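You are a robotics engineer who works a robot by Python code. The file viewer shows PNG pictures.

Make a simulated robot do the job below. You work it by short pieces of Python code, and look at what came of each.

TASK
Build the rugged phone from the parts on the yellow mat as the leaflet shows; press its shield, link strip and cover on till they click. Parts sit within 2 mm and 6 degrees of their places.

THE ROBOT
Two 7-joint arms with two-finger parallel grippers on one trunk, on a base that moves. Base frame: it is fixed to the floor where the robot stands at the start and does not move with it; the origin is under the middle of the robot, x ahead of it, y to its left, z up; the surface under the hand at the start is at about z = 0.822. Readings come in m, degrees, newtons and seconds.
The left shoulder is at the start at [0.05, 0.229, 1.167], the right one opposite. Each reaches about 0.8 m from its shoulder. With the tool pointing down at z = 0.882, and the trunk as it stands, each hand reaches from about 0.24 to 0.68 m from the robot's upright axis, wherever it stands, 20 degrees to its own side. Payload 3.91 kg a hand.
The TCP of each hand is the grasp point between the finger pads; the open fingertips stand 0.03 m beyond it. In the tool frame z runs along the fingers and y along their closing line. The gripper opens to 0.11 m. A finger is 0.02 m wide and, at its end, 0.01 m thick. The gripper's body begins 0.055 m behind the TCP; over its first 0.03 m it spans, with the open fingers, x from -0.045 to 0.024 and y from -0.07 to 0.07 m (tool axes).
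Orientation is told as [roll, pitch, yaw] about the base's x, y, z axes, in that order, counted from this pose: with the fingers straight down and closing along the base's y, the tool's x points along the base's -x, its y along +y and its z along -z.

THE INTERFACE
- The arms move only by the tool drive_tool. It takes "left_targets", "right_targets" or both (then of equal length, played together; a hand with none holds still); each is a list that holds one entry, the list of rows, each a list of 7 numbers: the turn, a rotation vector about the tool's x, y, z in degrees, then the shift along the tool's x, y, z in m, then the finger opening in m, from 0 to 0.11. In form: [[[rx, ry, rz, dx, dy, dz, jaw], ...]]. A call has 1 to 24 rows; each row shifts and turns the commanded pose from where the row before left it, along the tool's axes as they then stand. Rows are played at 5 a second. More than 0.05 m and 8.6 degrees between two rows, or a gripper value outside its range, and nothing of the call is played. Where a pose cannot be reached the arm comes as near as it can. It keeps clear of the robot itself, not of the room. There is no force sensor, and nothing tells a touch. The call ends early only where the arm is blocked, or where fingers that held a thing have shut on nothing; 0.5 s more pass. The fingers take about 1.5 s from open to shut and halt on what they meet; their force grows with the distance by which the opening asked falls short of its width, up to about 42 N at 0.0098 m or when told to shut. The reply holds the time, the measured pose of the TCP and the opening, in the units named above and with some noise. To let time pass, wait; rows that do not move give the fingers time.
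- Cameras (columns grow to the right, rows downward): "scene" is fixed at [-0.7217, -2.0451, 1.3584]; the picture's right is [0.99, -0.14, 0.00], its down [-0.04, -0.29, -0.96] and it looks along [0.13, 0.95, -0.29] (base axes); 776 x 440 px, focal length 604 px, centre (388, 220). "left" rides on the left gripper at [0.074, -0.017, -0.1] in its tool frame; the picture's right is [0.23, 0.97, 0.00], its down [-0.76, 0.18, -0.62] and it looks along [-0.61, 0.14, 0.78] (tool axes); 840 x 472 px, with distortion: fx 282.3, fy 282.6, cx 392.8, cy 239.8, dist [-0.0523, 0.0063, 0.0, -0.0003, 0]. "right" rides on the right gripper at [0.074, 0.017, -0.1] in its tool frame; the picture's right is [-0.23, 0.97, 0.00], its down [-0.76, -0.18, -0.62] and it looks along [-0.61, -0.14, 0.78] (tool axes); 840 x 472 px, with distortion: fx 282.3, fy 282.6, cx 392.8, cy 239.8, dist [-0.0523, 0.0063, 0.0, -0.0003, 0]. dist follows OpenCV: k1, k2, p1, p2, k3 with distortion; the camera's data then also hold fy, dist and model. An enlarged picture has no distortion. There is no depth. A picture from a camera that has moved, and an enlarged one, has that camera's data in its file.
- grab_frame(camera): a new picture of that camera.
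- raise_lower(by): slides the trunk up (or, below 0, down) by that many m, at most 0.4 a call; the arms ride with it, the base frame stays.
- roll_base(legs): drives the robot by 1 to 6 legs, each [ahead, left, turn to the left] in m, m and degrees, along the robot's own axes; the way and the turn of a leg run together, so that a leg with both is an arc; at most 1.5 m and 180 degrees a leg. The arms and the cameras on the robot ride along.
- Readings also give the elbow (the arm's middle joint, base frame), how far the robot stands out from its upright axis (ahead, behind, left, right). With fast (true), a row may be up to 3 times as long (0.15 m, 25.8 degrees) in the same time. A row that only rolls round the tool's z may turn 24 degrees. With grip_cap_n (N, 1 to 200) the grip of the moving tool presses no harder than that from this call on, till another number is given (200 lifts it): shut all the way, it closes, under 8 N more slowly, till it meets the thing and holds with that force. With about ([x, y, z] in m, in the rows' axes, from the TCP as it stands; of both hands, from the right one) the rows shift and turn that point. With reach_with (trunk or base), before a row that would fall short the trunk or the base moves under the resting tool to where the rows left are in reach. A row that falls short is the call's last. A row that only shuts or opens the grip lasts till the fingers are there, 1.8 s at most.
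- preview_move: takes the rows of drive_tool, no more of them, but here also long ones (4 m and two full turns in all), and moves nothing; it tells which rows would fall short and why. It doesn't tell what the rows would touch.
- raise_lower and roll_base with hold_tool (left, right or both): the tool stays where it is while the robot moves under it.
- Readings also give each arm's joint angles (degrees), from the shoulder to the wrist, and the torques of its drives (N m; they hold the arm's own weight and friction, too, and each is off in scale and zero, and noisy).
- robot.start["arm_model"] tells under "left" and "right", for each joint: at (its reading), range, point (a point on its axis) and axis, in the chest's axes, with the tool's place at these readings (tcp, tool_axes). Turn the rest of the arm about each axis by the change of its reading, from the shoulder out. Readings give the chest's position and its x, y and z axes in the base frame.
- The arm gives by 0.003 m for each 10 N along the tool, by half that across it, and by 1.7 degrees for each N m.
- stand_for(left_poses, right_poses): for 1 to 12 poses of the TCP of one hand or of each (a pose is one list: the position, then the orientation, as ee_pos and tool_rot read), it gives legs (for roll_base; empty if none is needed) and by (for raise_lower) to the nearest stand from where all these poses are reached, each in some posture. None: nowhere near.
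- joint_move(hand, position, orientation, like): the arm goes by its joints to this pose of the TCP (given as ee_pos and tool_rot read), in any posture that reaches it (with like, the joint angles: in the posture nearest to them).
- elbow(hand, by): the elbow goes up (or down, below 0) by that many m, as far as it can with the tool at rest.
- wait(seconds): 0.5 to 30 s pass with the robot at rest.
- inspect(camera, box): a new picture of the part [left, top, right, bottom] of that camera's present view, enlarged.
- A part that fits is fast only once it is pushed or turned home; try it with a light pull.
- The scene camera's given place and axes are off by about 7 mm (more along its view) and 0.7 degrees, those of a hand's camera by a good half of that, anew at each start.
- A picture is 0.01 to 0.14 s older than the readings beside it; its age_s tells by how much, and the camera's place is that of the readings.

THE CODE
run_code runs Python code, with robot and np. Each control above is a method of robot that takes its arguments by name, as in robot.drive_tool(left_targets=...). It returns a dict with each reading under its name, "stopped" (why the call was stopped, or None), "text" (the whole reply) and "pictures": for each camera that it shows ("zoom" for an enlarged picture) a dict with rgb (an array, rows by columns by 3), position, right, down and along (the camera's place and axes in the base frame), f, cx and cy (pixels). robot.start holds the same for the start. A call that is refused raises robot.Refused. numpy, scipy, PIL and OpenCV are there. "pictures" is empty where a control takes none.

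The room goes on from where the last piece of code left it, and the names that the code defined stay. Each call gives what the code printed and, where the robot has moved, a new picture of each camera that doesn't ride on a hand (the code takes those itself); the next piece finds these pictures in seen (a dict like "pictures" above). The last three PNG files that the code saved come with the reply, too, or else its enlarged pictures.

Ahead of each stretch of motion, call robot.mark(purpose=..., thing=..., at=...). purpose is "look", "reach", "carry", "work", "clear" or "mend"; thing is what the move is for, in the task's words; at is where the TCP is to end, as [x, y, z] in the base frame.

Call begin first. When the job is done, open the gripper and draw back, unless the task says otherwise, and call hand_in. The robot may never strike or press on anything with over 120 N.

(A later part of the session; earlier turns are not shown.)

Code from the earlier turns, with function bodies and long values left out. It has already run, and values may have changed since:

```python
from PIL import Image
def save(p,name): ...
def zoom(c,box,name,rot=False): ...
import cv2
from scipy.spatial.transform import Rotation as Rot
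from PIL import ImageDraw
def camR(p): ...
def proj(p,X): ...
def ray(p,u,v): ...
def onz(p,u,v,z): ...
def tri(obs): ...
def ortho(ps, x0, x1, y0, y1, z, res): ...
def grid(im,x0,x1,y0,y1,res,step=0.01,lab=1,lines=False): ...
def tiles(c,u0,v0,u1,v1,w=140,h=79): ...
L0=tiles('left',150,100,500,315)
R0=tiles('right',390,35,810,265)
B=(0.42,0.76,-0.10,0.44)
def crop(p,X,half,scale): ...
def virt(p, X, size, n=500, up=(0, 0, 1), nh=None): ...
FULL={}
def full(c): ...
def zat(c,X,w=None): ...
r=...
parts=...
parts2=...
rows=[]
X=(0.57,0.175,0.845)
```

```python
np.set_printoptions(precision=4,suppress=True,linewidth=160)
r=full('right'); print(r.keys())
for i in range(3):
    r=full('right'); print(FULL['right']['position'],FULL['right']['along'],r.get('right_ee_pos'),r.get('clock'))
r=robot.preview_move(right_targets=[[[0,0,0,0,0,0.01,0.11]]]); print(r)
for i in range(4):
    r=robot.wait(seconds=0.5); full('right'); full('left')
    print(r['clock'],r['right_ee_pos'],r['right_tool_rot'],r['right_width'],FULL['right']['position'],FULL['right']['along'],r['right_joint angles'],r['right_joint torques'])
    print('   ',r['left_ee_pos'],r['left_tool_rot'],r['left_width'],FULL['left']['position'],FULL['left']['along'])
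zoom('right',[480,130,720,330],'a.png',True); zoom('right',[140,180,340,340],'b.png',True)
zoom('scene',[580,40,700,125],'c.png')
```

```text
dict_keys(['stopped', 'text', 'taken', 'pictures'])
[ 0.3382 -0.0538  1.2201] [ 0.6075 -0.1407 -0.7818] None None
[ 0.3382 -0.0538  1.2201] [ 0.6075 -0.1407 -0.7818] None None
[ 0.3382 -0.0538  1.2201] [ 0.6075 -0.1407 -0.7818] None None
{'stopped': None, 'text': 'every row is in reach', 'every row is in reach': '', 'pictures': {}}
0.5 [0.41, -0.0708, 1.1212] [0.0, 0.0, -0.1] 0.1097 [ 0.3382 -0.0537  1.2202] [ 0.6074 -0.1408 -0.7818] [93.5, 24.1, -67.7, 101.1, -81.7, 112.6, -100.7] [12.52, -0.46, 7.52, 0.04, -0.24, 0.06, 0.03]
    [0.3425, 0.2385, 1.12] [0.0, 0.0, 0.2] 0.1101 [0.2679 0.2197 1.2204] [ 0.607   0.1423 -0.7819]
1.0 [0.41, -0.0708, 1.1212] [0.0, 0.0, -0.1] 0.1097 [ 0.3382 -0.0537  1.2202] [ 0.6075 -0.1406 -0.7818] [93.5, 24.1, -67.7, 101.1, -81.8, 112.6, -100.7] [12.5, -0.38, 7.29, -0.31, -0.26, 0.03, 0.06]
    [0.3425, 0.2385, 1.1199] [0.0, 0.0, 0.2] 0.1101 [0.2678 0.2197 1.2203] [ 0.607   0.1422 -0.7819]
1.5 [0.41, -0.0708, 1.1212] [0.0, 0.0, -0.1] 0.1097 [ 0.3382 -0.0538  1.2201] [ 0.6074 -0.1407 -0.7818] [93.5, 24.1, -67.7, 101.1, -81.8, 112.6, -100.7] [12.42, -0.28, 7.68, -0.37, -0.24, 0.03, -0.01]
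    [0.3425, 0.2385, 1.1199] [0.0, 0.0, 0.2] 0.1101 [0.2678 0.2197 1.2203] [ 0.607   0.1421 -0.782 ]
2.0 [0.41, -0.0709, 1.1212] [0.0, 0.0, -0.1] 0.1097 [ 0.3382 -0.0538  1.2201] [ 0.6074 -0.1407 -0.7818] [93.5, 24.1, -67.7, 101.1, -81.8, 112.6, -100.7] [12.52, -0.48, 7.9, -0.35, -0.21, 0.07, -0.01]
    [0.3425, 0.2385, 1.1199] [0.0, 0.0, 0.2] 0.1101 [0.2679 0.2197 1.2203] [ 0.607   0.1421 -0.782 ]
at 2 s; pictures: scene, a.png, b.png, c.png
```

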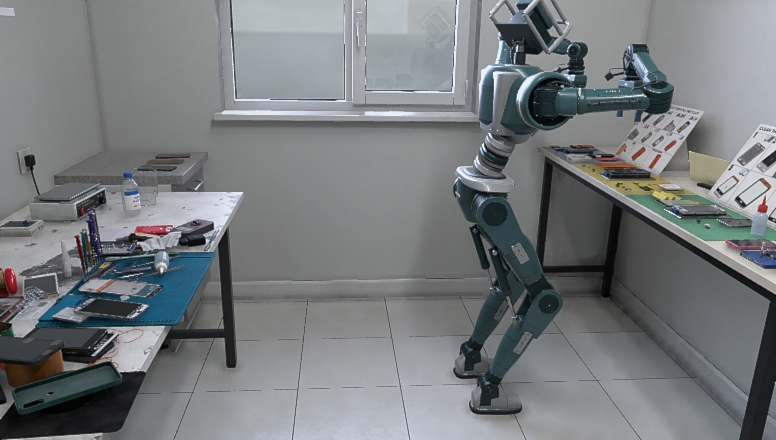

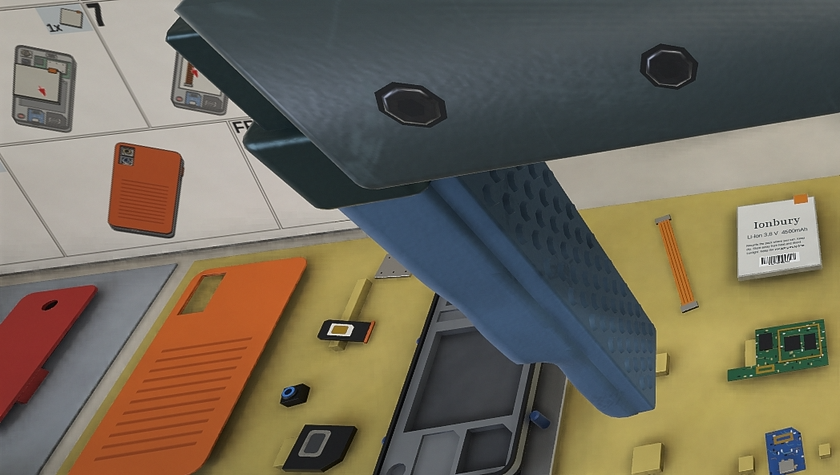

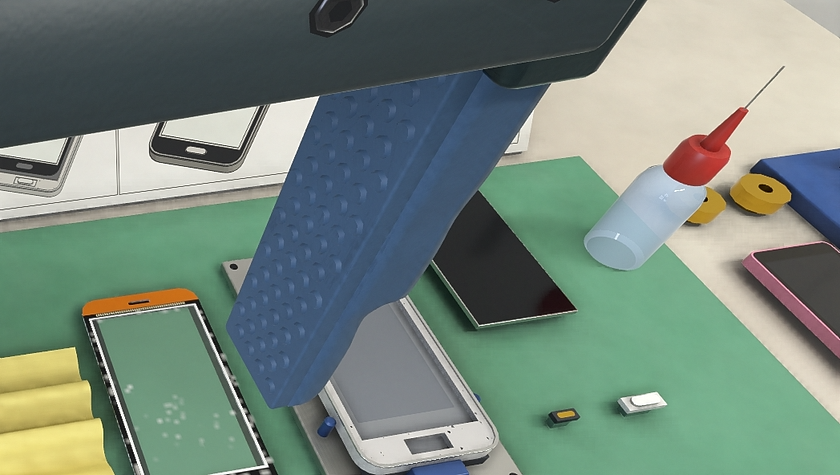

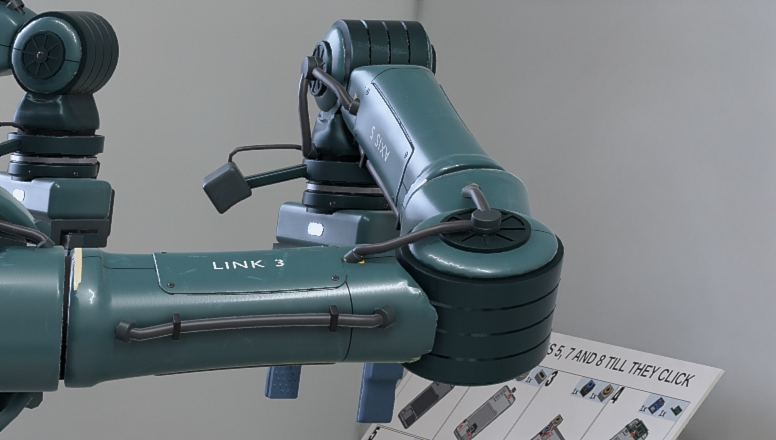

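```python
R0t=np.diag([-1.,1,-1])
def Rm(rpy): return Rot.from_euler('xyz',rpy,degrees=True).as_matrix()@R0t
def rpy_of(R): return Rot.from_matrix(R@R0t.T).as_euler('xyz',degrees=True)
ST=r
MOUNT={}
for h in('left','right'):
    R=Rm(ST[h+'_tool_rot']); t=np.array(ST[h+'_ee_pos']); p=FULL[h]
    MOUNT[h]=(R.T@(p['position']-t), camR(p)@R)
    print(h,MOUNT[h][0],'\n',MOUNT[h][1])
def intool(p,h):
    q=dict(p); q['position']=MOUNT[h][0]; q['right'],q['down'],q['along']=MOUNT[h][1]; return q
FT0={}
ims=[]
for h in('left','right'):
    R=Rm(ST[h+'_tool_rot']); t=np.array(ST[h+'_ee_pos'])
    row=[]
    for s in(1,-1):
        p=zat(h,t+R@np.array([0,s*0.057,0.022])); FT0[h,s]=p
        I=Image.fromarray(p['rgb']); d=ImageDraw.Draw(I)
        for x in(-.01,0,.01):
            u,v=proj(intool(p,h),[x,s*.055,.03]); d.ellipse([u-2,v-2,u+2,v+2],fill='red')
        row.append(np.array(I))
    ims.append(np.hstack(row[::-1]))
Image.fromarray(np.vstack(ims)).save('a.png')
```

```text
left [ 0.0747 -0.0185 -0.1004] 
 [[ 0.2245  0.9745  0.    ]
 [-0.762   0.1755 -0.6234]
 [-0.6075  0.14    0.782 ]]
right [ 0.0718  0.017  -0.0989] 
 [[-0.2255  0.9742 -0.0012]
 [-0.7615 -0.1771 -0.6235]
 [-0.6076 -0.1396  0.7818]]
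at 2 s; pictures: a.png
```

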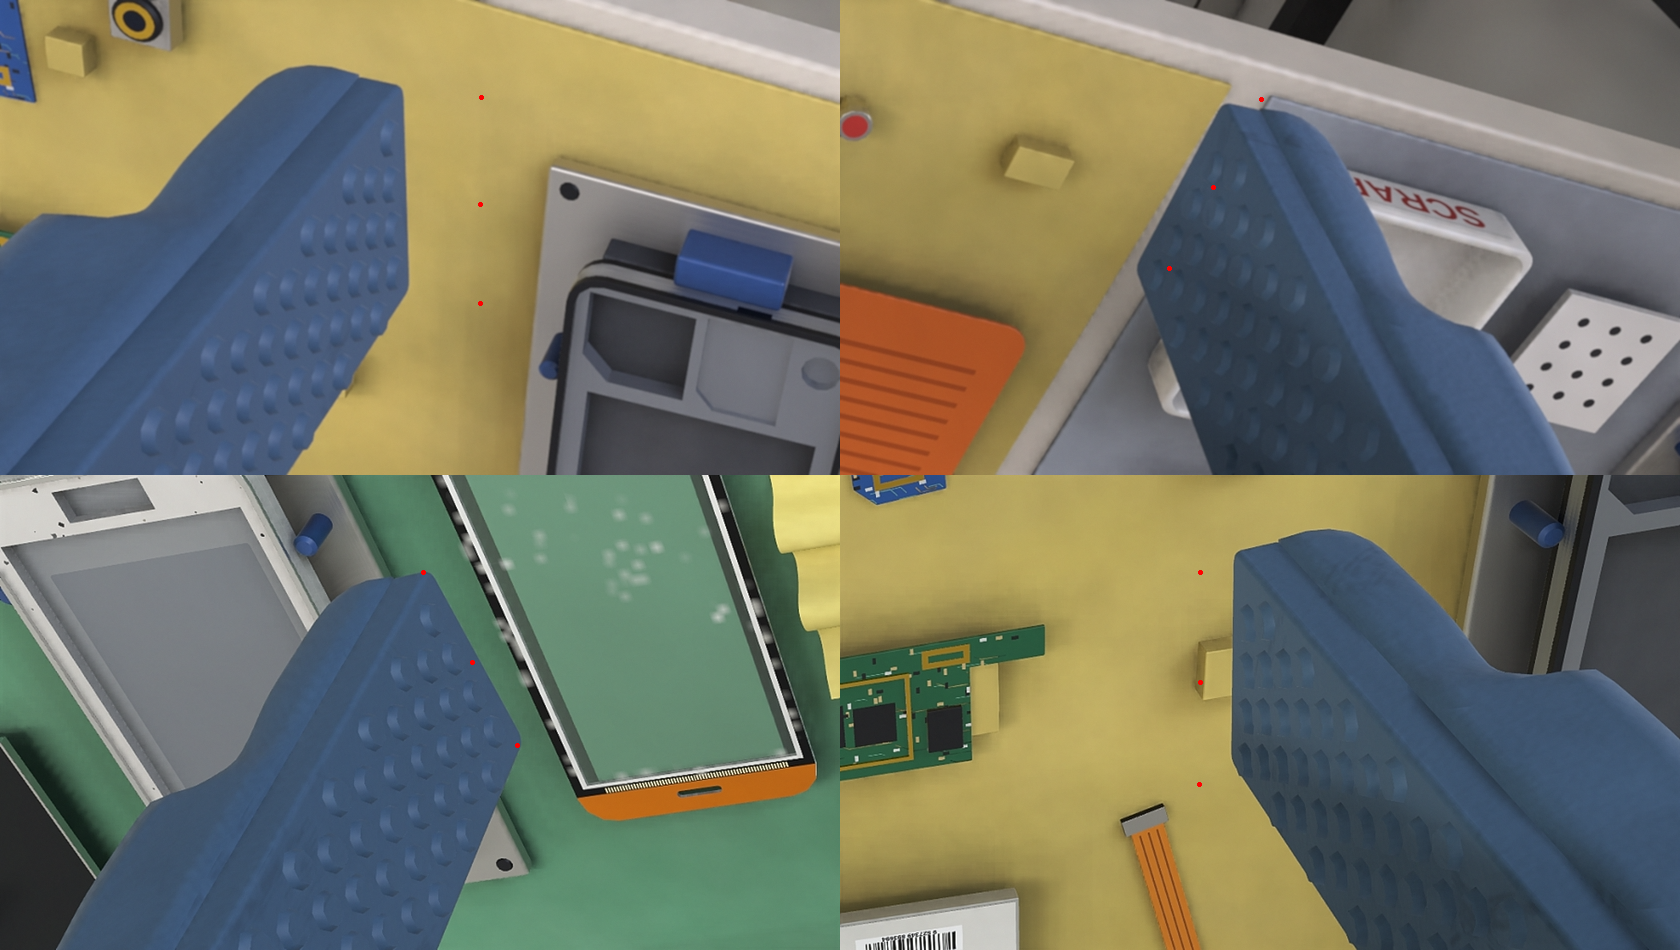

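```python
from scipy.optimize import least_squares
from scipy import ndimage as ndi
CAL={'left':np.zeros(6),'right':np.zeros(6)}
def orthon(M):
    U,_,V=np.linalg.svd(M); return U@V
def toolpose(p):
    h=p['h']; R=orthon(camR(p).T@MOUNT[h][1]); return R,p['position']-R@MOUNT[h][0]
def C(p,cal=None,tool=False):
    h=p['h']; c=(cal or CAL)[h]
    R,t=(np.eye(3),np.zeros(3)) if tool else p['tp']
    q=dict(p); q['position']=t+R@(MOUNT[h][0]+c[3:])
    q['right'],q['down'],q['along']=orthon(MOUNT[h][1])@Rot.from_rotvec(c[:3]).as_matrix().T@R.T
    return q
def tag(p,h):
    p['h']=h; p['tp']=toolpose(p); p['w']=ST[h+'_width']; return p
for p in L0: tag(p,'left')
for p in R0: tag(p,'right')
for (h,s),p in FT0.items(): tag(p,h)
def zoom(c,box,name=None,rot=False):
    r=robot.inspect(camera=c,box=[int(b) for b in box]); p=r['pictures']['zoom']
    if c!='scene': tag(p,c)
    if name:
        im=Image.fromarray(p['rgb']); (im.rotate(180) if rot else im).save(name)
    return p
B=(0.47,0.68,0.115,0.235)
a=grid(ortho(L0,*B,0.835,0.00015),*B,0.00015); b=grid(ortho(R0,*B,0.835,0.00015),*B,0.00015)
Image.fromarray(np.hstack([a,b])).save('a.png')
cs={('left',-1):[(403,85),(409,290)],('left',1):[(1226-840,103),(1136-840,268)],('right',-1):[(430,571-475),(523,745-475)],('right',1):[(1234-840,551-475),(1232-840,768-475)]}
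rows=[]
for k,pts in cs.items():
    col=[]
    for (u,v) in pts:
        im=FT0[k]['rgb'][v-25:v+25,u-25:u+25]; im=cv2.resize(im,None,fx=8,fy=8,interpolation=cv2.INTER_CUBIC); cv2.circle(im,(200,200),2,(255,0,0),-1); col.append(im)
    rows.append(np.vstack(col))
Image.fromarray(np.hstack(rows)).save('b.png')
```

```text
at 2 s; pictures: a.png, b.png
```

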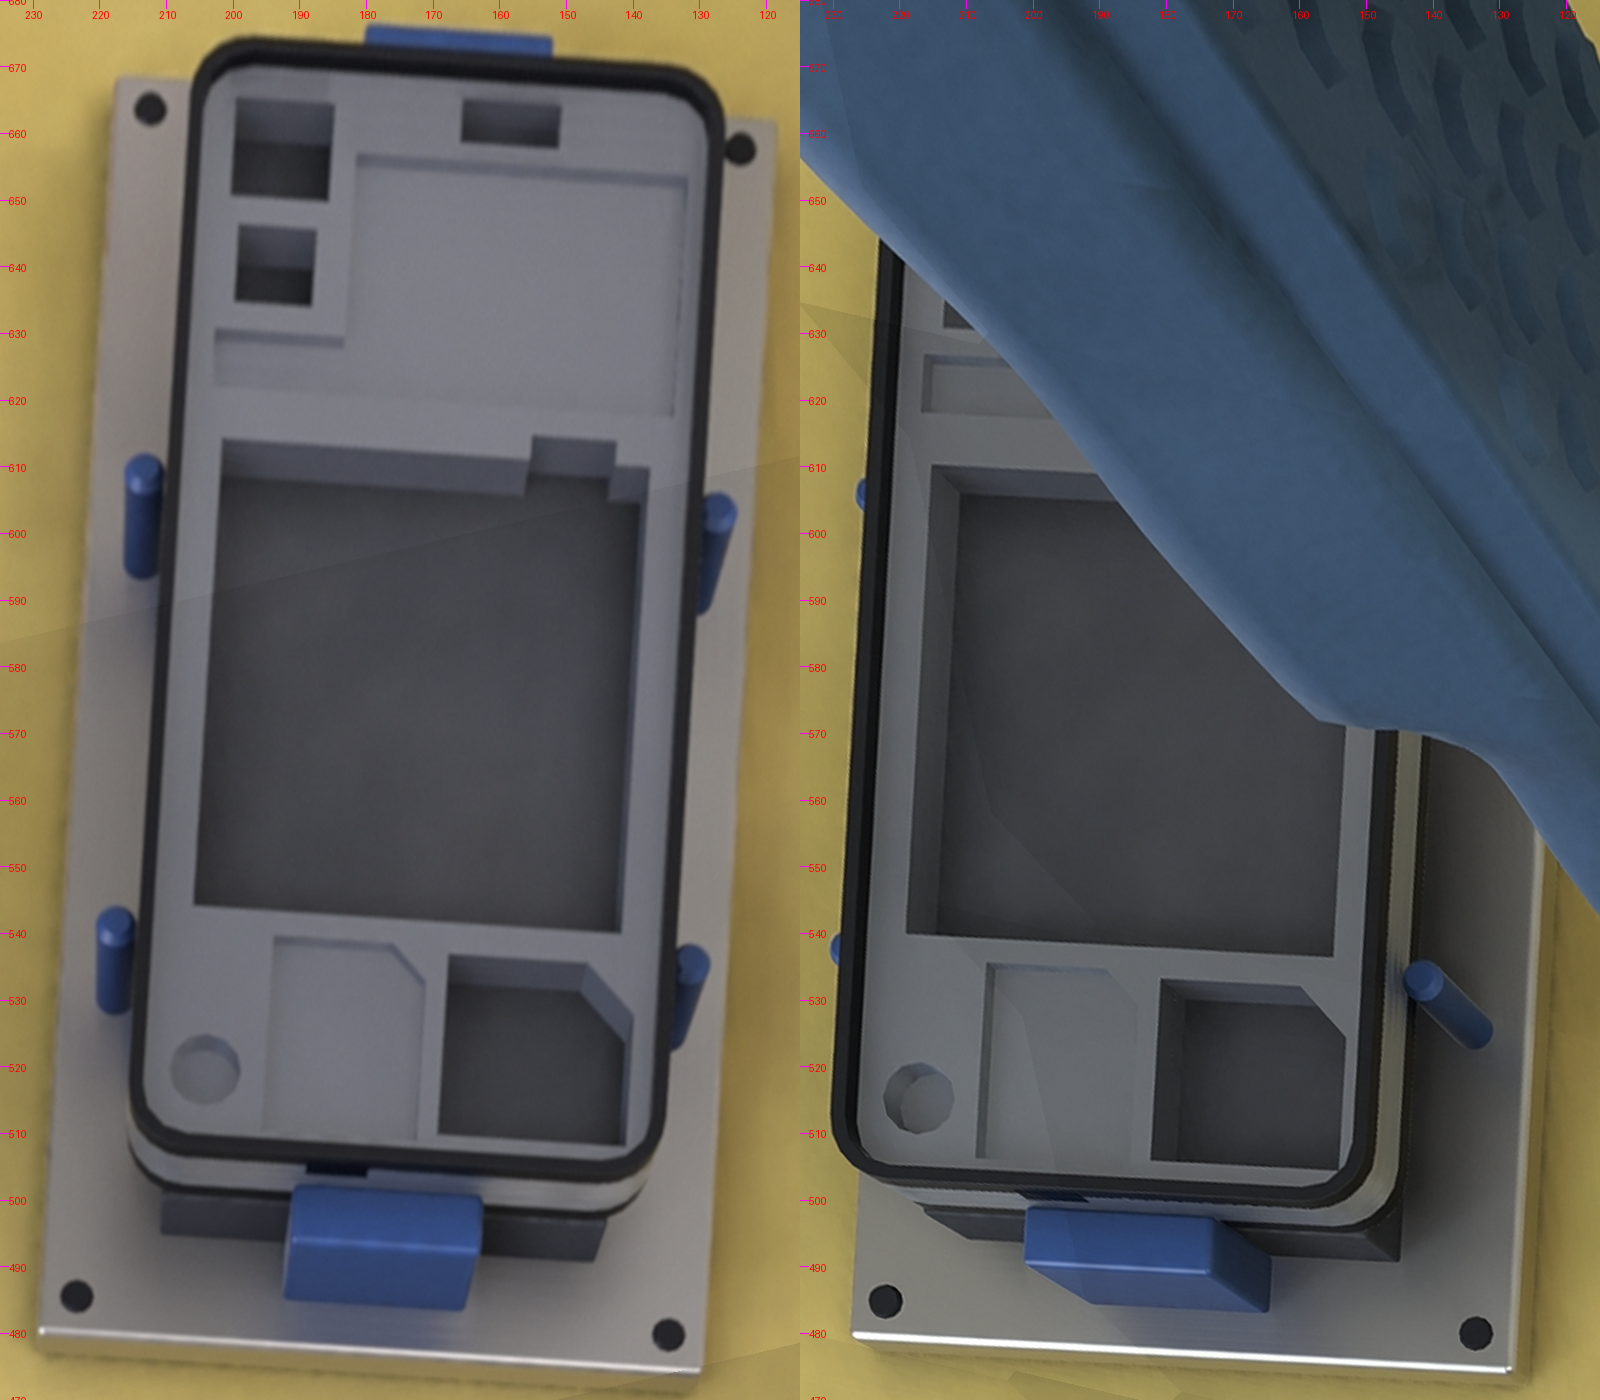

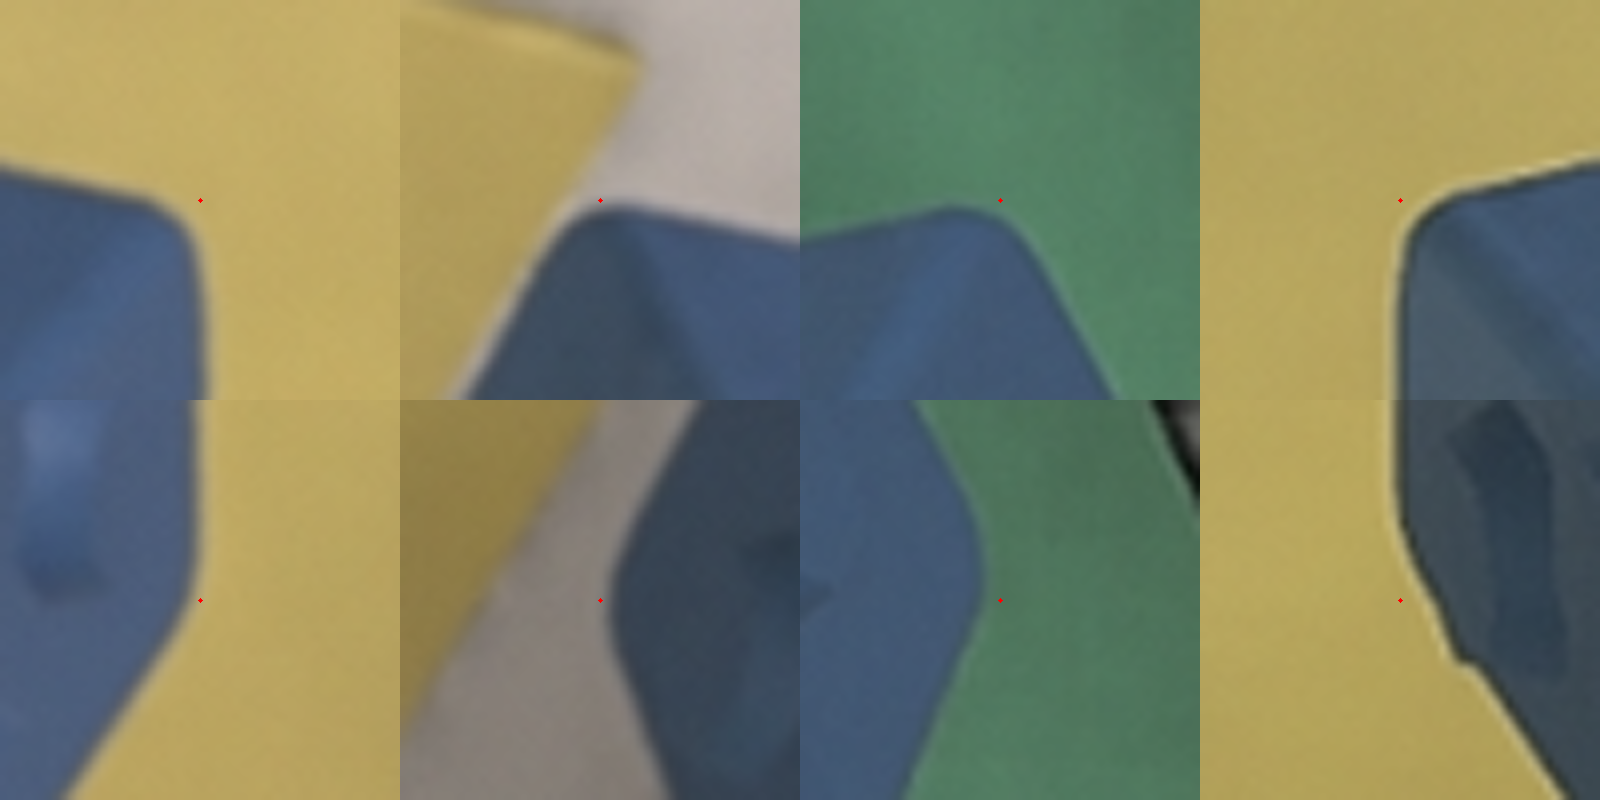

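```python
def opx(B,res,z,u,v): return np.array([B[1]-v*res,B[3]-u*res,z])
OBS=[]  # (name, picture, u, v)
FOBS=[] # (picture, side, xsign, u, v)
def addo(name,p,Xw,cam=None):
    u,v=proj(cam or p,Xw); OBS.append((name,p,u,v))
pl,pr=L0[4],R0[5]
B1=(0.47,0.68,0.115,0.235); B2=(0.42,0.76,-0.10,0.44)
for n,a,b in [('scNL',(77,1296),(886,1301)),('scNR',(668.5,1334.5),(1476,1333.5)),('d_batNL',(194,904),(906,933.5)),('d_batNR',(621,932),(1333,956)),('d_batFL',(222,437),(932,464.5)),('d_spFL',(449,954),(1161,979)),('d_spNL',(438,1134),(1151,1160)),('d_spA',(587,963),(1299,986)),('d_spB',(633,1015),(1346,1037)),('d_subFL',(274,936),(987,963))]:
    addo(n,pl,opx(B1,.00015,.835,*a)); addo(n,pr,opx(B1,.00015,.835,b[0]-800,b[1]))
for n,a,b in [('m_NL',(35,868),(59,873)),('m_NR',(1434,957),(1452,948)),('m_FL',(82,123),(100,128)),('motor',(305.5,766.5),(303,775)),('gold',(1165.5,860.5),(1162,859.5)),('blue',(408,491.5),(404.5,497.5)),('win',(177,262),(175,271)),('subFL',(1241,783),(1255,775)),('stripF',(1063,249),(1073.5,239))]:
    addo(n,pl,opx(B2,.00035,.835,*a)); addo(n,pr,opx(B2,.00035,.835,*b))
cs={('left',-1):[(403,86.2),(408.8,288.8)],('left',1):[(383.9,102.8),(296.4,268.6)],('right',-1):[(429.8,95.5),(523,266.3)],('right',1):[(394,76.6),(391.4,283)]}
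for k,pts in cs.items():
    for xs,(u,v) in zip((1,-1),pts): FOBS.append((FT0[k],k[1],xs,u,v))
def BA0():
    names=sorted({o[0] for o in OBS}); X0=[tri([(C(p),u,v) for n,p,u,v in OBS if n==m])[0] for m in names]
    def f(x):
        cal={'left':x[:6],'right':x[6:12]}; e,hw=x[12:14]; off=x[14:17]; X=dict(zip(names,x[17:].reshape(-1,3))); r=[]
        for n,p,u,v in OBS: r+=list((proj(C(p,cal),X[n]+(off/2 if p['h']=='left' else -off/2))-(u,v))/0.7)
        for p,s,xs,u,v in FOBS: r+=list((proj(C(p,cal,True),[xs*(.01+hw),s*(.055+e),.03])-(u,v))/1.0)
        for h in cal: r+=list(cal[h][:3]/0.005)+list(cal[h][3:]/0.003)
        r+=[(e-.0004)/.0004,hw/.0005]+list(off/.001)
        for pre in('m_','d_'):
            z=np.array([X[n][2] for n in names if n.startswith(pre)]); r+=list((z-z.mean())/.0002)
        return np.array(r)
    s=least_squares(f,np.r_[CAL['left'],CAL['right'],np.zeros(5),np.ravel(X0)],x_scale=.001)
    print(s.cost,s.x[:17]*1000); print(s.fun[2*len(OBS):2*len(OBS)+16])
    CAL['left'],CAL['right']=s.x[:6],s.x[6:12]
    for n,X in zip(names,s.x[17:].reshape(-1,3)): print(n,X)
BA0()
```

```text
22.24431886770565 [ 4.447  -8.0883 -1.0068  0.4228  5.6131  2.5112 -6.0085 -2.5226  6.3172 -1.0561 -2.2735  0.7366  0.6463 -0.3378  0.8835  0.2288 -1.2405]
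[-0.4916  1.3773  0.1322  1.5362  0.3571 -1.239   0.1196 -2.0084  0.0402 -0.7301 -0.8463 -2.283   0.4974  0.3198  0.135   2.4762]
blue [0.5943 0.3023 0.8305]
d_batFL [0.6073 0.2064 0.8462]
d_batNL [0.5387 0.2105 0.8462]
d_batNR [0.5349 0.1481 0.8461]
d_spA [0.5304 0.1531 0.8461]
d_spB [0.5229 0.1463 0.8461]
d_spFL [0.5317 0.1732 0.8461]
d_spNL [0.5052 0.1748 0.8461]
d_subFL [0.5342 0.1987 0.8461]
gold [0.4636 0.0337 0.8305]
m_FL [0.7375 0.4232 0.8204]
m_NL [0.465  0.439  0.8204]
m_NR [ 0.4338 -0.0691  0.8205]
motor [0.4956 0.338  0.8316]
scNL [0.4924 0.2275 0.827 ]
scNR [0.4867 0.1369 0.8269]
stripF [0.691  0.0663 0.8223]
subFL [0.4965 0.0018 0.8218]
win [0.6763 0.3846 0.8302]
at 2 s; pictures: none, as the robot has not moved
```

```python
robot.mark(purpose='reach',thing='parts on the yellow mat',at=[0.4925,0.4085,1.12])
ST=robot.roll_base(legs=[[0.15,0.17,0]]); print(ST['text'])
for c in('left','right','scene'): full(c)
Image.fromarray(np.vstack([FULL['left']['rgb'][::-1,::-1],FULL['right']['rgb'][::-1,::-1]])).save('a.png')
```

```text
clock: 4.3
left_ee_pos: [0.4907, 0.4071, 1.1198]
left_tool_rot: [0.0, 0.0, 0.3]
left_width: 0.1101
left_joint angles: [-25.1, 128.0, 43.5, 123.2, 125.0, -81.3, 52.8]
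left_joint torques: [7.5, 5.27, 4.16, -2.83, -0.07, 0.02, 0.07]
left_elbow: [0.2971, 0.6342, 1.3415]
right_ee_pos: [0.5593, 0.0993, 1.1205]
right_tool_rot: [0.0, 0.0, 0.0]
right_width: 0.1097
right_joint angles: [93.5, 24.1, -67.7, 101.1, -81.7, 112.6, -100.7]
right_joint torques: [12.43, -0.54, 7.75, -0.09, -0.3, -0.06, 0.04]
right_elbow: [0.4895, -0.1651, 1.192]
trunk travel left (down, up): [-0.387, 0.116]
robot x, y, heading: [0.1496, 0.1679, 0.1]
stands out: [0.455, 0.295, 0.536, 0.404]
chest position: [0.1479, 0.1694, 1.167]
chest axes: [[1.0, 0.0025, 0.0004], [-0.0025, 1.0, 0.0005], [-0.0004, -0.0005, 1.0]]
at 4 s; pictures: scene, a.png
```

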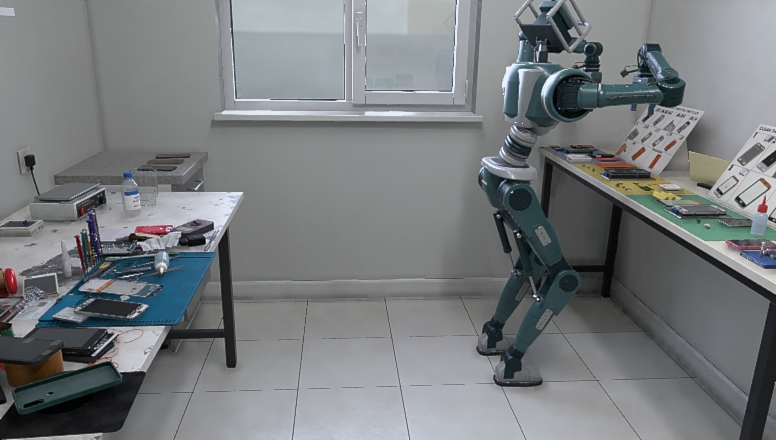

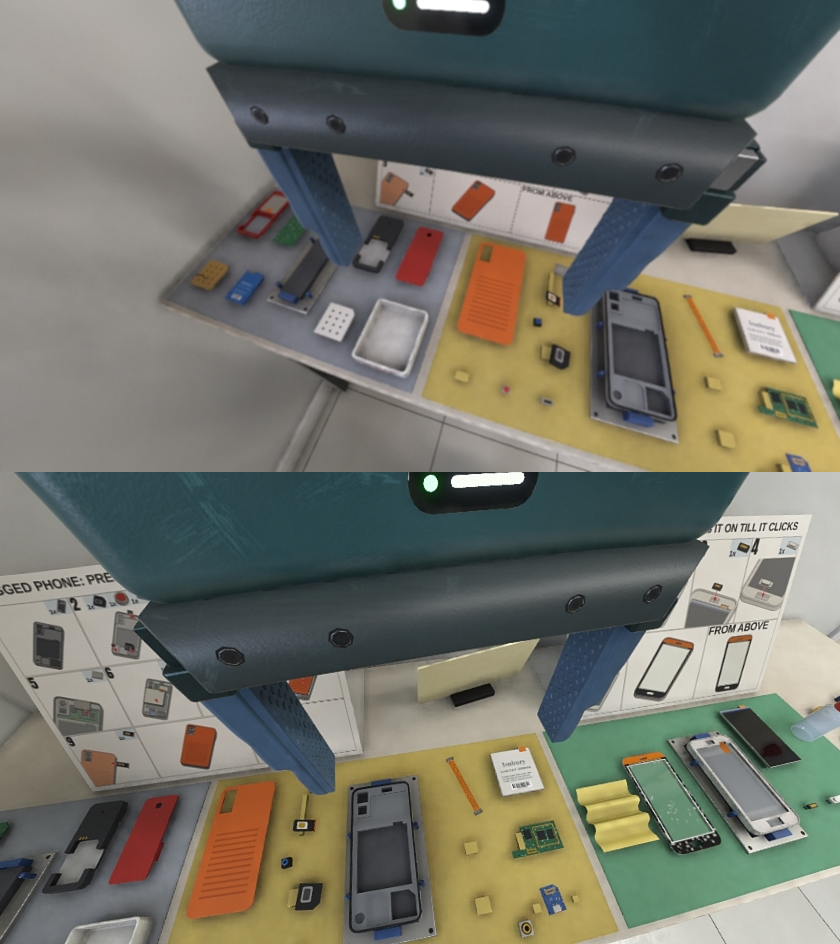

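```python
L1=tiles('left',0,0,420,245); R1=tiles('right',230,0,670,220)
a=zoom('right',[690,285,840,375]); b=zoom('right',[660,205,800,284])
Image.fromarray(np.vstack([a['rgb'][::-1,::-1],b['rgb'][::-1,::-1]])).save('c.png')
B3=(0.47,0.69,0.115,0.235)
a=grid(ortho([C(p) for p in L1],*B3,0.847,0.00015),*B3,0.00015); b=grid(ortho([C(p) for p in R1],*B3,0.847,0.00015),*B3,0.00015)
Image.fromarray(np.hstack([a,b])).save('a.png')
B4=(0.42,0.76,-0.10,0.45)
grid(ortho([C(p) for p in R1],*B4,0.826,0.00035),*B4,0.00035,lab=2).save('b.png')
CAL1={k:v.copy() for k,v in CAL.items()}
```

```text
at 4 s; pictures: c.png, a.png, b.png
```

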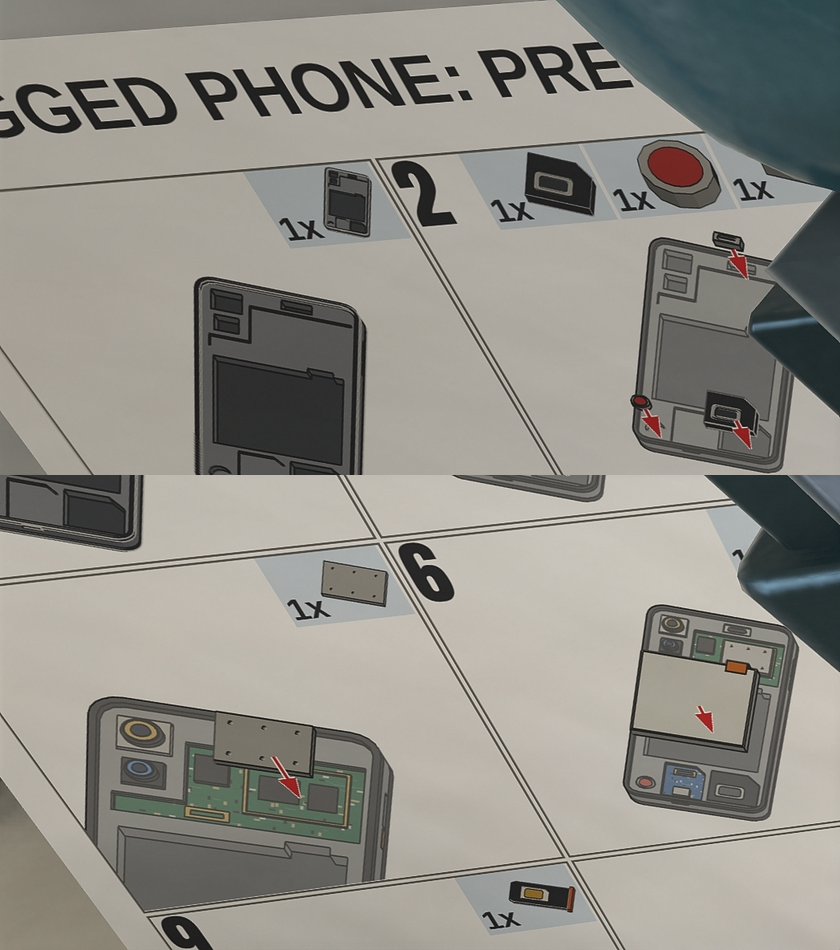

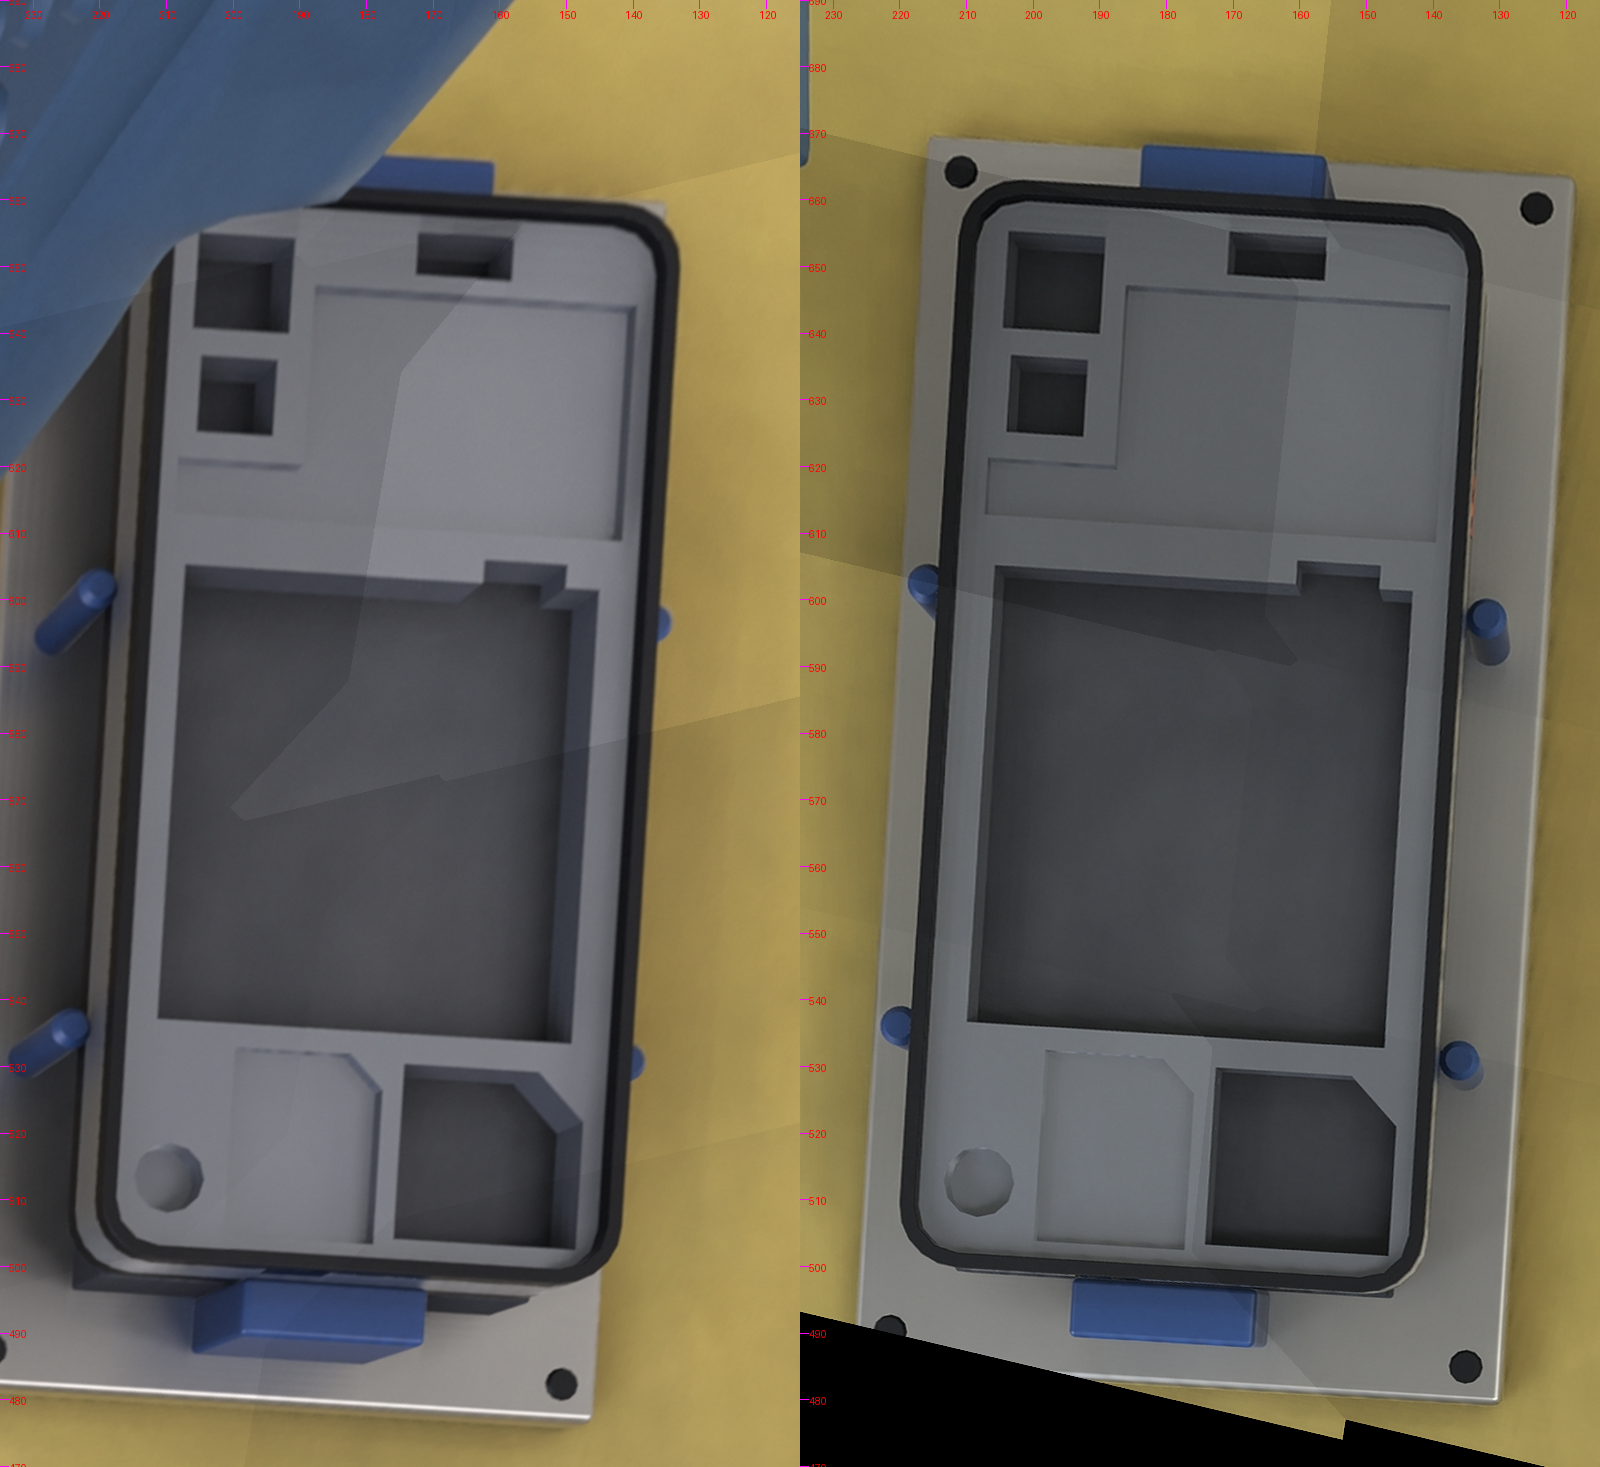

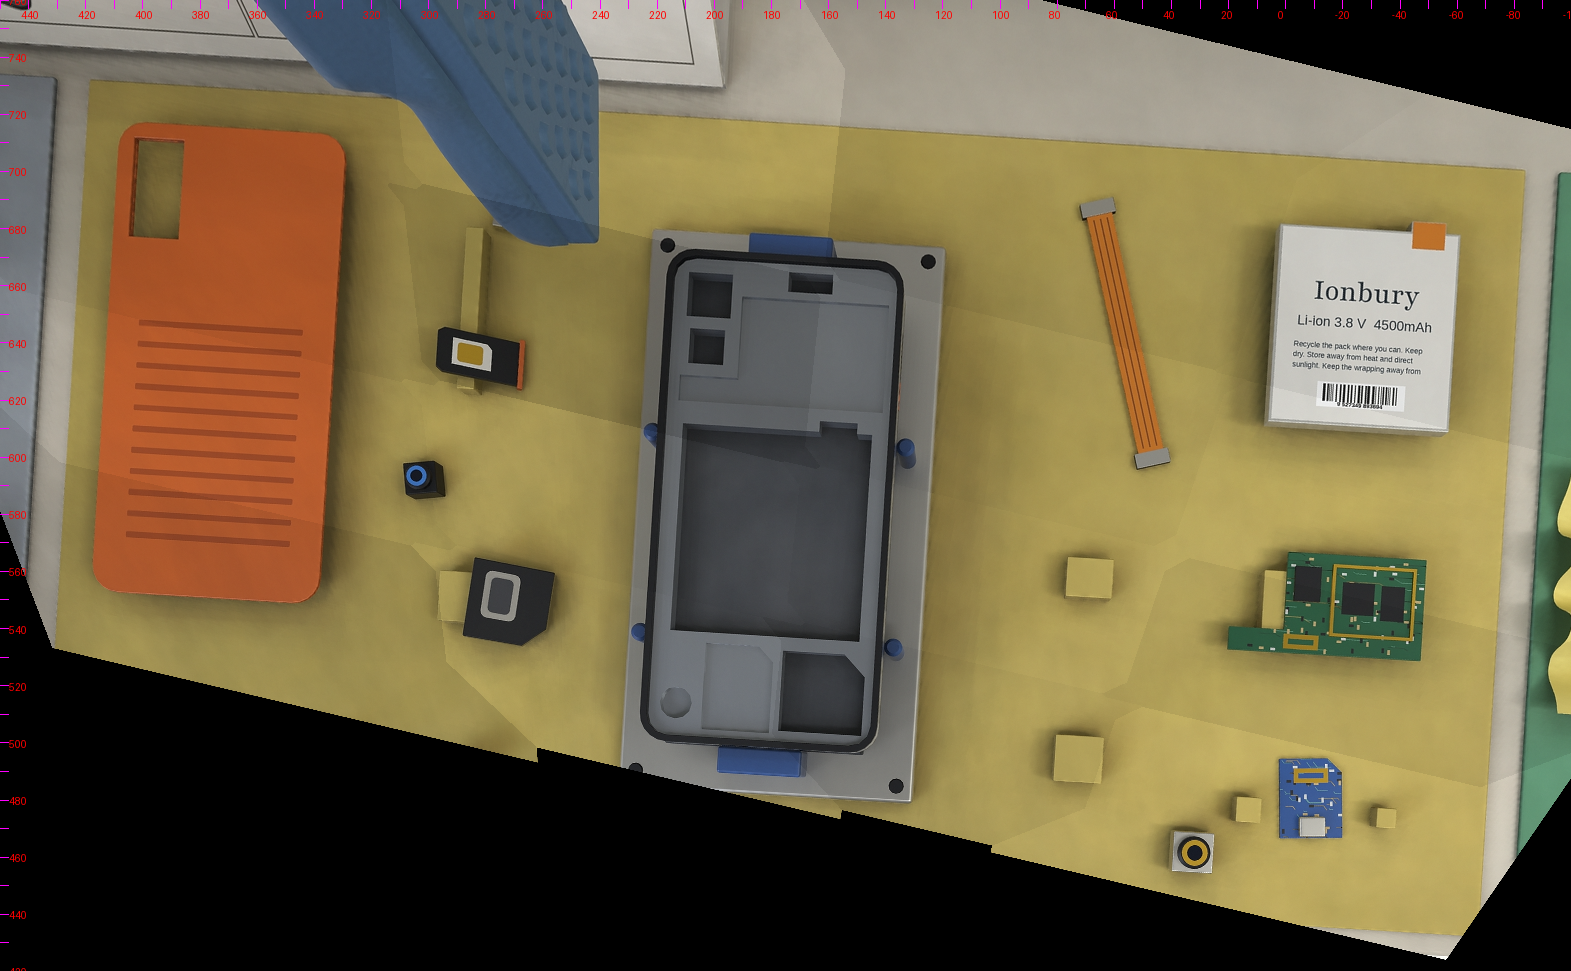

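```python
mm=1e-3
def Rz(d): return Rot.from_euler('z',d,degrees=True).as_matrix()
def rv(v): return Rot.from_rotvec(v).as_matrix()
for h in MOUNT: MOUNT[h]=(MOUNT[h][0],orthon(MOUNT[h][1]))
class View:
    def __init__(s,tl):
        s.tl=list(tl); s.h=tl[0]['h']; s.w=tl[0]['w']; s.R,s.t=tl[0]['tp']; s.d=np.zeros(6)
    def tool(s,d=None):
        d=s.d if d is None else d
        return rv(d[:3])@s.R, s.t+d[3:]
    def cam(s,cal=None,d=None):
        c=(cal or CAL)[s.h]; R,t=s.tool(d)
        return MOUNT[s.h][1]@rv(c[:3]).T@R.T, t+R@(MOUNT[s.h][0]+c[3:])
    def pics(s):
        Rc,c=s.cam(); out=[]
        for p in s.tl:
            q=dict(p); q['position']=c; q['right'],q['down'],q['along']=Rc; out.append(q)
        return out
def hit_box(o,X,lo,hi):
    d=X-o
    with np.errstate(all='ignore'):
        a=(lo-o)/d; b=(hi-o)/d
    t0=np.max(np.minimum(a,b)); t1=np.min(np.maximum(a,b))
    return t0<t1 and t0<1 and t1>0
def occl(c,X,hands,m=0.0003):
    for R,t,w in hands:
        o=R.T@(c-t); x=R.T@(X-t)
        for s in(1,-1):
            for (th,z0,z1) in((.010,0.0,.03),(.02,-.06,.012)):
                ys=sorted([s*(w/2-m),s*(w/2+th+m)])
                if hit_box(o,x,np.array([-.01-m,ys[0],z0]),np.array([.01+m,ys[1],z1+m])): return True
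        if hit_box(o,x,np.array([-.045,-.07,-.085]),np.array([.024,.07,-.055])): return True
    return False
def besttile(ps,X):
    b=None;bm=12
    for p in ps:
        u,v=proj(p,X); H,W=p['rgb'].shape[:2]; m=min(u,W-u,v,H-v)
        if m>bm: b,bm=p,m
    return b
def edge_rays(V,A,B,rng=1*mm,pol=0,step=1*mm,end=0.8*mm,thr=2.0,ps=None,hands=None,ch=None):
    # pol>0: left of A->B (seen in the picture) is darker
    ps=ps or V.pics(); Rc,c=V.cam(); L=np.linalg.norm(B-A); out=[]
    hands=hands if hands is not None else [V.tool()+(V.w,)]+getattr(V,'others',[])
    end=min(end,L*.3); n=int(np.clip((L-2*end)/step+1,1,14))
    for s in (np.linspace(end,L-end,n) if n>1 else [L/2]):
        X=A+(B-A)*s/L
        if occl(c,X,hands): continue
        p=besttile(ps,X)
        if p is None: continue
        uv=proj(p,X); t=proj(p,X+(B-A)/L*1e-4)-uv; t/=np.linalg.norm(t); nn=np.array([t[1],-t[0]])
        k=max(3,int(round(rng*p['f']/((X-c)@Rc[2]))))
        a=np.arange(-k-4,k+4.01,.5); b=np.arange(-2,2.1,1)
        G=(uv+a[:,None,None]*nn+b[None,:,None]*t-.5).astype(np.float32)
        pr=cv2.remap(p['rgb'],G[...,0],G[...,1],cv2.INTER_LINEAR,borderMode=cv2.BORDER_REPLICATE).astype(float).mean(1)
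        g=ndi.gaussian_filter1d(pr,1.6,axis=0,order=1)*2
        g=np.sqrt((g**2).mean(1)) if pol==0 else -pol*(g.mean(1) if ch is None else g@np.array(ch,float))
        i=8+np.argmax(g[8:-8])
        if g[i]<thr or g[i]<g[i-1] or g[i]<g[i+1]: continue
        o=a[i]+.25*(g[i-1]-g[i+1])/(g[i-1]-2*g[i]+g[i+1]-1e-9); q=uv+o*nn
        d=np.array([(q[0]-p['cx'])/p['f'],(q[1]-p['cy'])/p['f'],1]); out.append(d/np.linalg.norm(d))
    return np.array(out).reshape(-1,3)
def lres(Rc,c,A,B,D):
    n=np.cross(A-c,B-c); n/=np.linalg.norm(n,axis=-1,keepdims=True)
    return np.sum((D@Rc)*n,-1)*np.linalg.norm((A+B)/2-c,axis=-1)
def show(V,X,size,edges=(),n=800,nh=None,pts=None,up=None):
    ps=V.pics(); Rc,c=V.cam(); nh=nh or n
    X=np.array(X,float); a=X-c; d=np.linalg.norm(a); a/=d
    if up is None: up=(0,0,1) if a[2]>-.7 else (1,0,0)
    r=np.cross(a,up); r/=np.linalg.norm(r); dn=np.cross(a,r)
    q={'position':c,'right':r,'down':dn,'along':a,'f':n*d/size,'cx':n/2,'cy':nh/2}
    u,v=np.meshgrid(np.arange(n)+.5,np.arange(nh)+.5)
    P=c+a+((u-n/2)/q['f'])[...,None]*r+((v-nh/2)/q['f'])[...,None]*dn
    out=np.zeros((nh,n,3),np.uint8); best=np.full((nh,n),0.)
    for p in ps:
        uv=proj(p,P).astype(np.float32); h,w=p['rgb'].shape[:2]
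        m=np.minimum(np.minimum(uv[...,0],w-1-uv[...,0]),np.minimum(uv[...,1],h-1-uv[...,1]))
        s=m>best
        if s.any(): im=cv2.remap(p['rgb'],uv[...,0]-.5,uv[...,1]-.5,cv2.INTER_CUBIC); out[s]=im[s]; best[s]=m[s]
    for e in edges:
        A,B=e[:2]; col=e[2] if len(e)>2 else (0,255,0); a_,b_=proj(q,A)-.5,proj(q,B)-.5
        for s in np.linspace(0,1,max(2,int(np.linalg.norm(a_-b_)/9))):
            w=a_+(b_-a_)*s
            if abs(w).max()<4000: cv2.circle(out,(int(w[0]*16),int(w[1]*16)),14,col,-1,cv2.LINE_AA,4)
    if pts is not None:
        for w in proj(q,c+pts@Rc)-.5: cv2.circle(out,(int(w[0]*16),int(w[1]*16)),22,(255,0,255),-1,cv2.LINE_AA,4)
    q['rgb']=out; return q
def pedges(P,col=(0,255,0)): return [(P[i],P[(i+1)%len(P)],col) for i in range(len(P))]
def sv(name,*rows):
    rr=[np.hstack([q['rgb'] if isinstance(q,dict) else np.array(q) for q in r]) for r in rows]; W=max(r.shape[1] for r in rr)
    Image.fromarray(np.vstack([np.pad(r,((0,0),(0,W-r.shape[1]),(0,0))) for r in rr])).save(name)
VL0,VR0,VL1,VR1=View(L0),View(R0),View(L1),View(R1)
px={'gold':[(1009,231),(1106,237),(1100,334),(1003,328)],'blue':[(1011,355),(1089,360),(1084,437),(1006,432)],'ear':[(1230,231),(1328,237),(1325,281),(1227,275)],
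'main':[(1127,286),(1451,305),(1436,541),(985,514),(988,457),(1117,465)],'bat':[(995,565),(1297,584),(1298,560),(1381,565),(1380,589),(1413,591),(1385,1047),(967,1021)],
'sub':[(1046,1049),(1163,1057),(1194,1092),(1184,1250),(1035,1241)],'spk':[(1216,1067),(1353,1076),(1397,1126),(1389,1255),(1205,1244)],'motor':[(979,1182)]}
PH=np.r_[opx(B3,.00015,.847,1192-800,737),-3.5]
def ph(ab,z=0,P=None):
    P=PH if P is None else P; ab=np.asarray(ab,float)
    return np.concatenate([ab,np.full(ab.shape[:-1]+(1,),z)],-1)*mm@Rz(P[3]).T+P[:3]
def toph(X): return (np.asarray(X)-PH[:3])@Rz(PH[3])/mm
POCK={k:np.array([toph(opx(B3,.00015,.847,u-800,v))[:2] for u,v in L[::-1]]) for k,L in px.items()}
for k,v in POCK.items(): print(k,np.round(v,1).tolist())
```

```text
gold [[59.5, 32.0], [59.5, 17.5], [74.1, 17.5], [74.1, 32.0]]
blue [[44.0, 30.6], [43.9, 18.9], [55.5, 18.9], [55.5, 30.6]]
ear [[69.5, -1.0], [69.5, -15.7], [76.1, -15.8], [76.1, -1.1]]
main [[40.0, 13.7], [40.1, 33.1], [31.5, 33.0], [31.6, -34.7], [67.1, -34.8], [66.9, 13.9]]
bat [[-44.6, 31.1], [-44.6, -31.7], [23.9, -31.8], [23.9, -26.8], [27.5, -26.7], [27.5, -14.2], [23.9, -14.3], [23.9, 31.1]]
sub [[-76.9, 18.9], [-76.9, -3.5], [-53.1, -3.6], [-48.2, 1.4], [-48.0, 19.0]]
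spk [[-75.8, -6.6], [-75.8, -34.2], [-56.4, -34.3], [-49.3, -27.2], [-49.2, -6.6]]
motor [[-68.6, 27.8]]
at 4 s; pictures: none, as the robot has not moved
```

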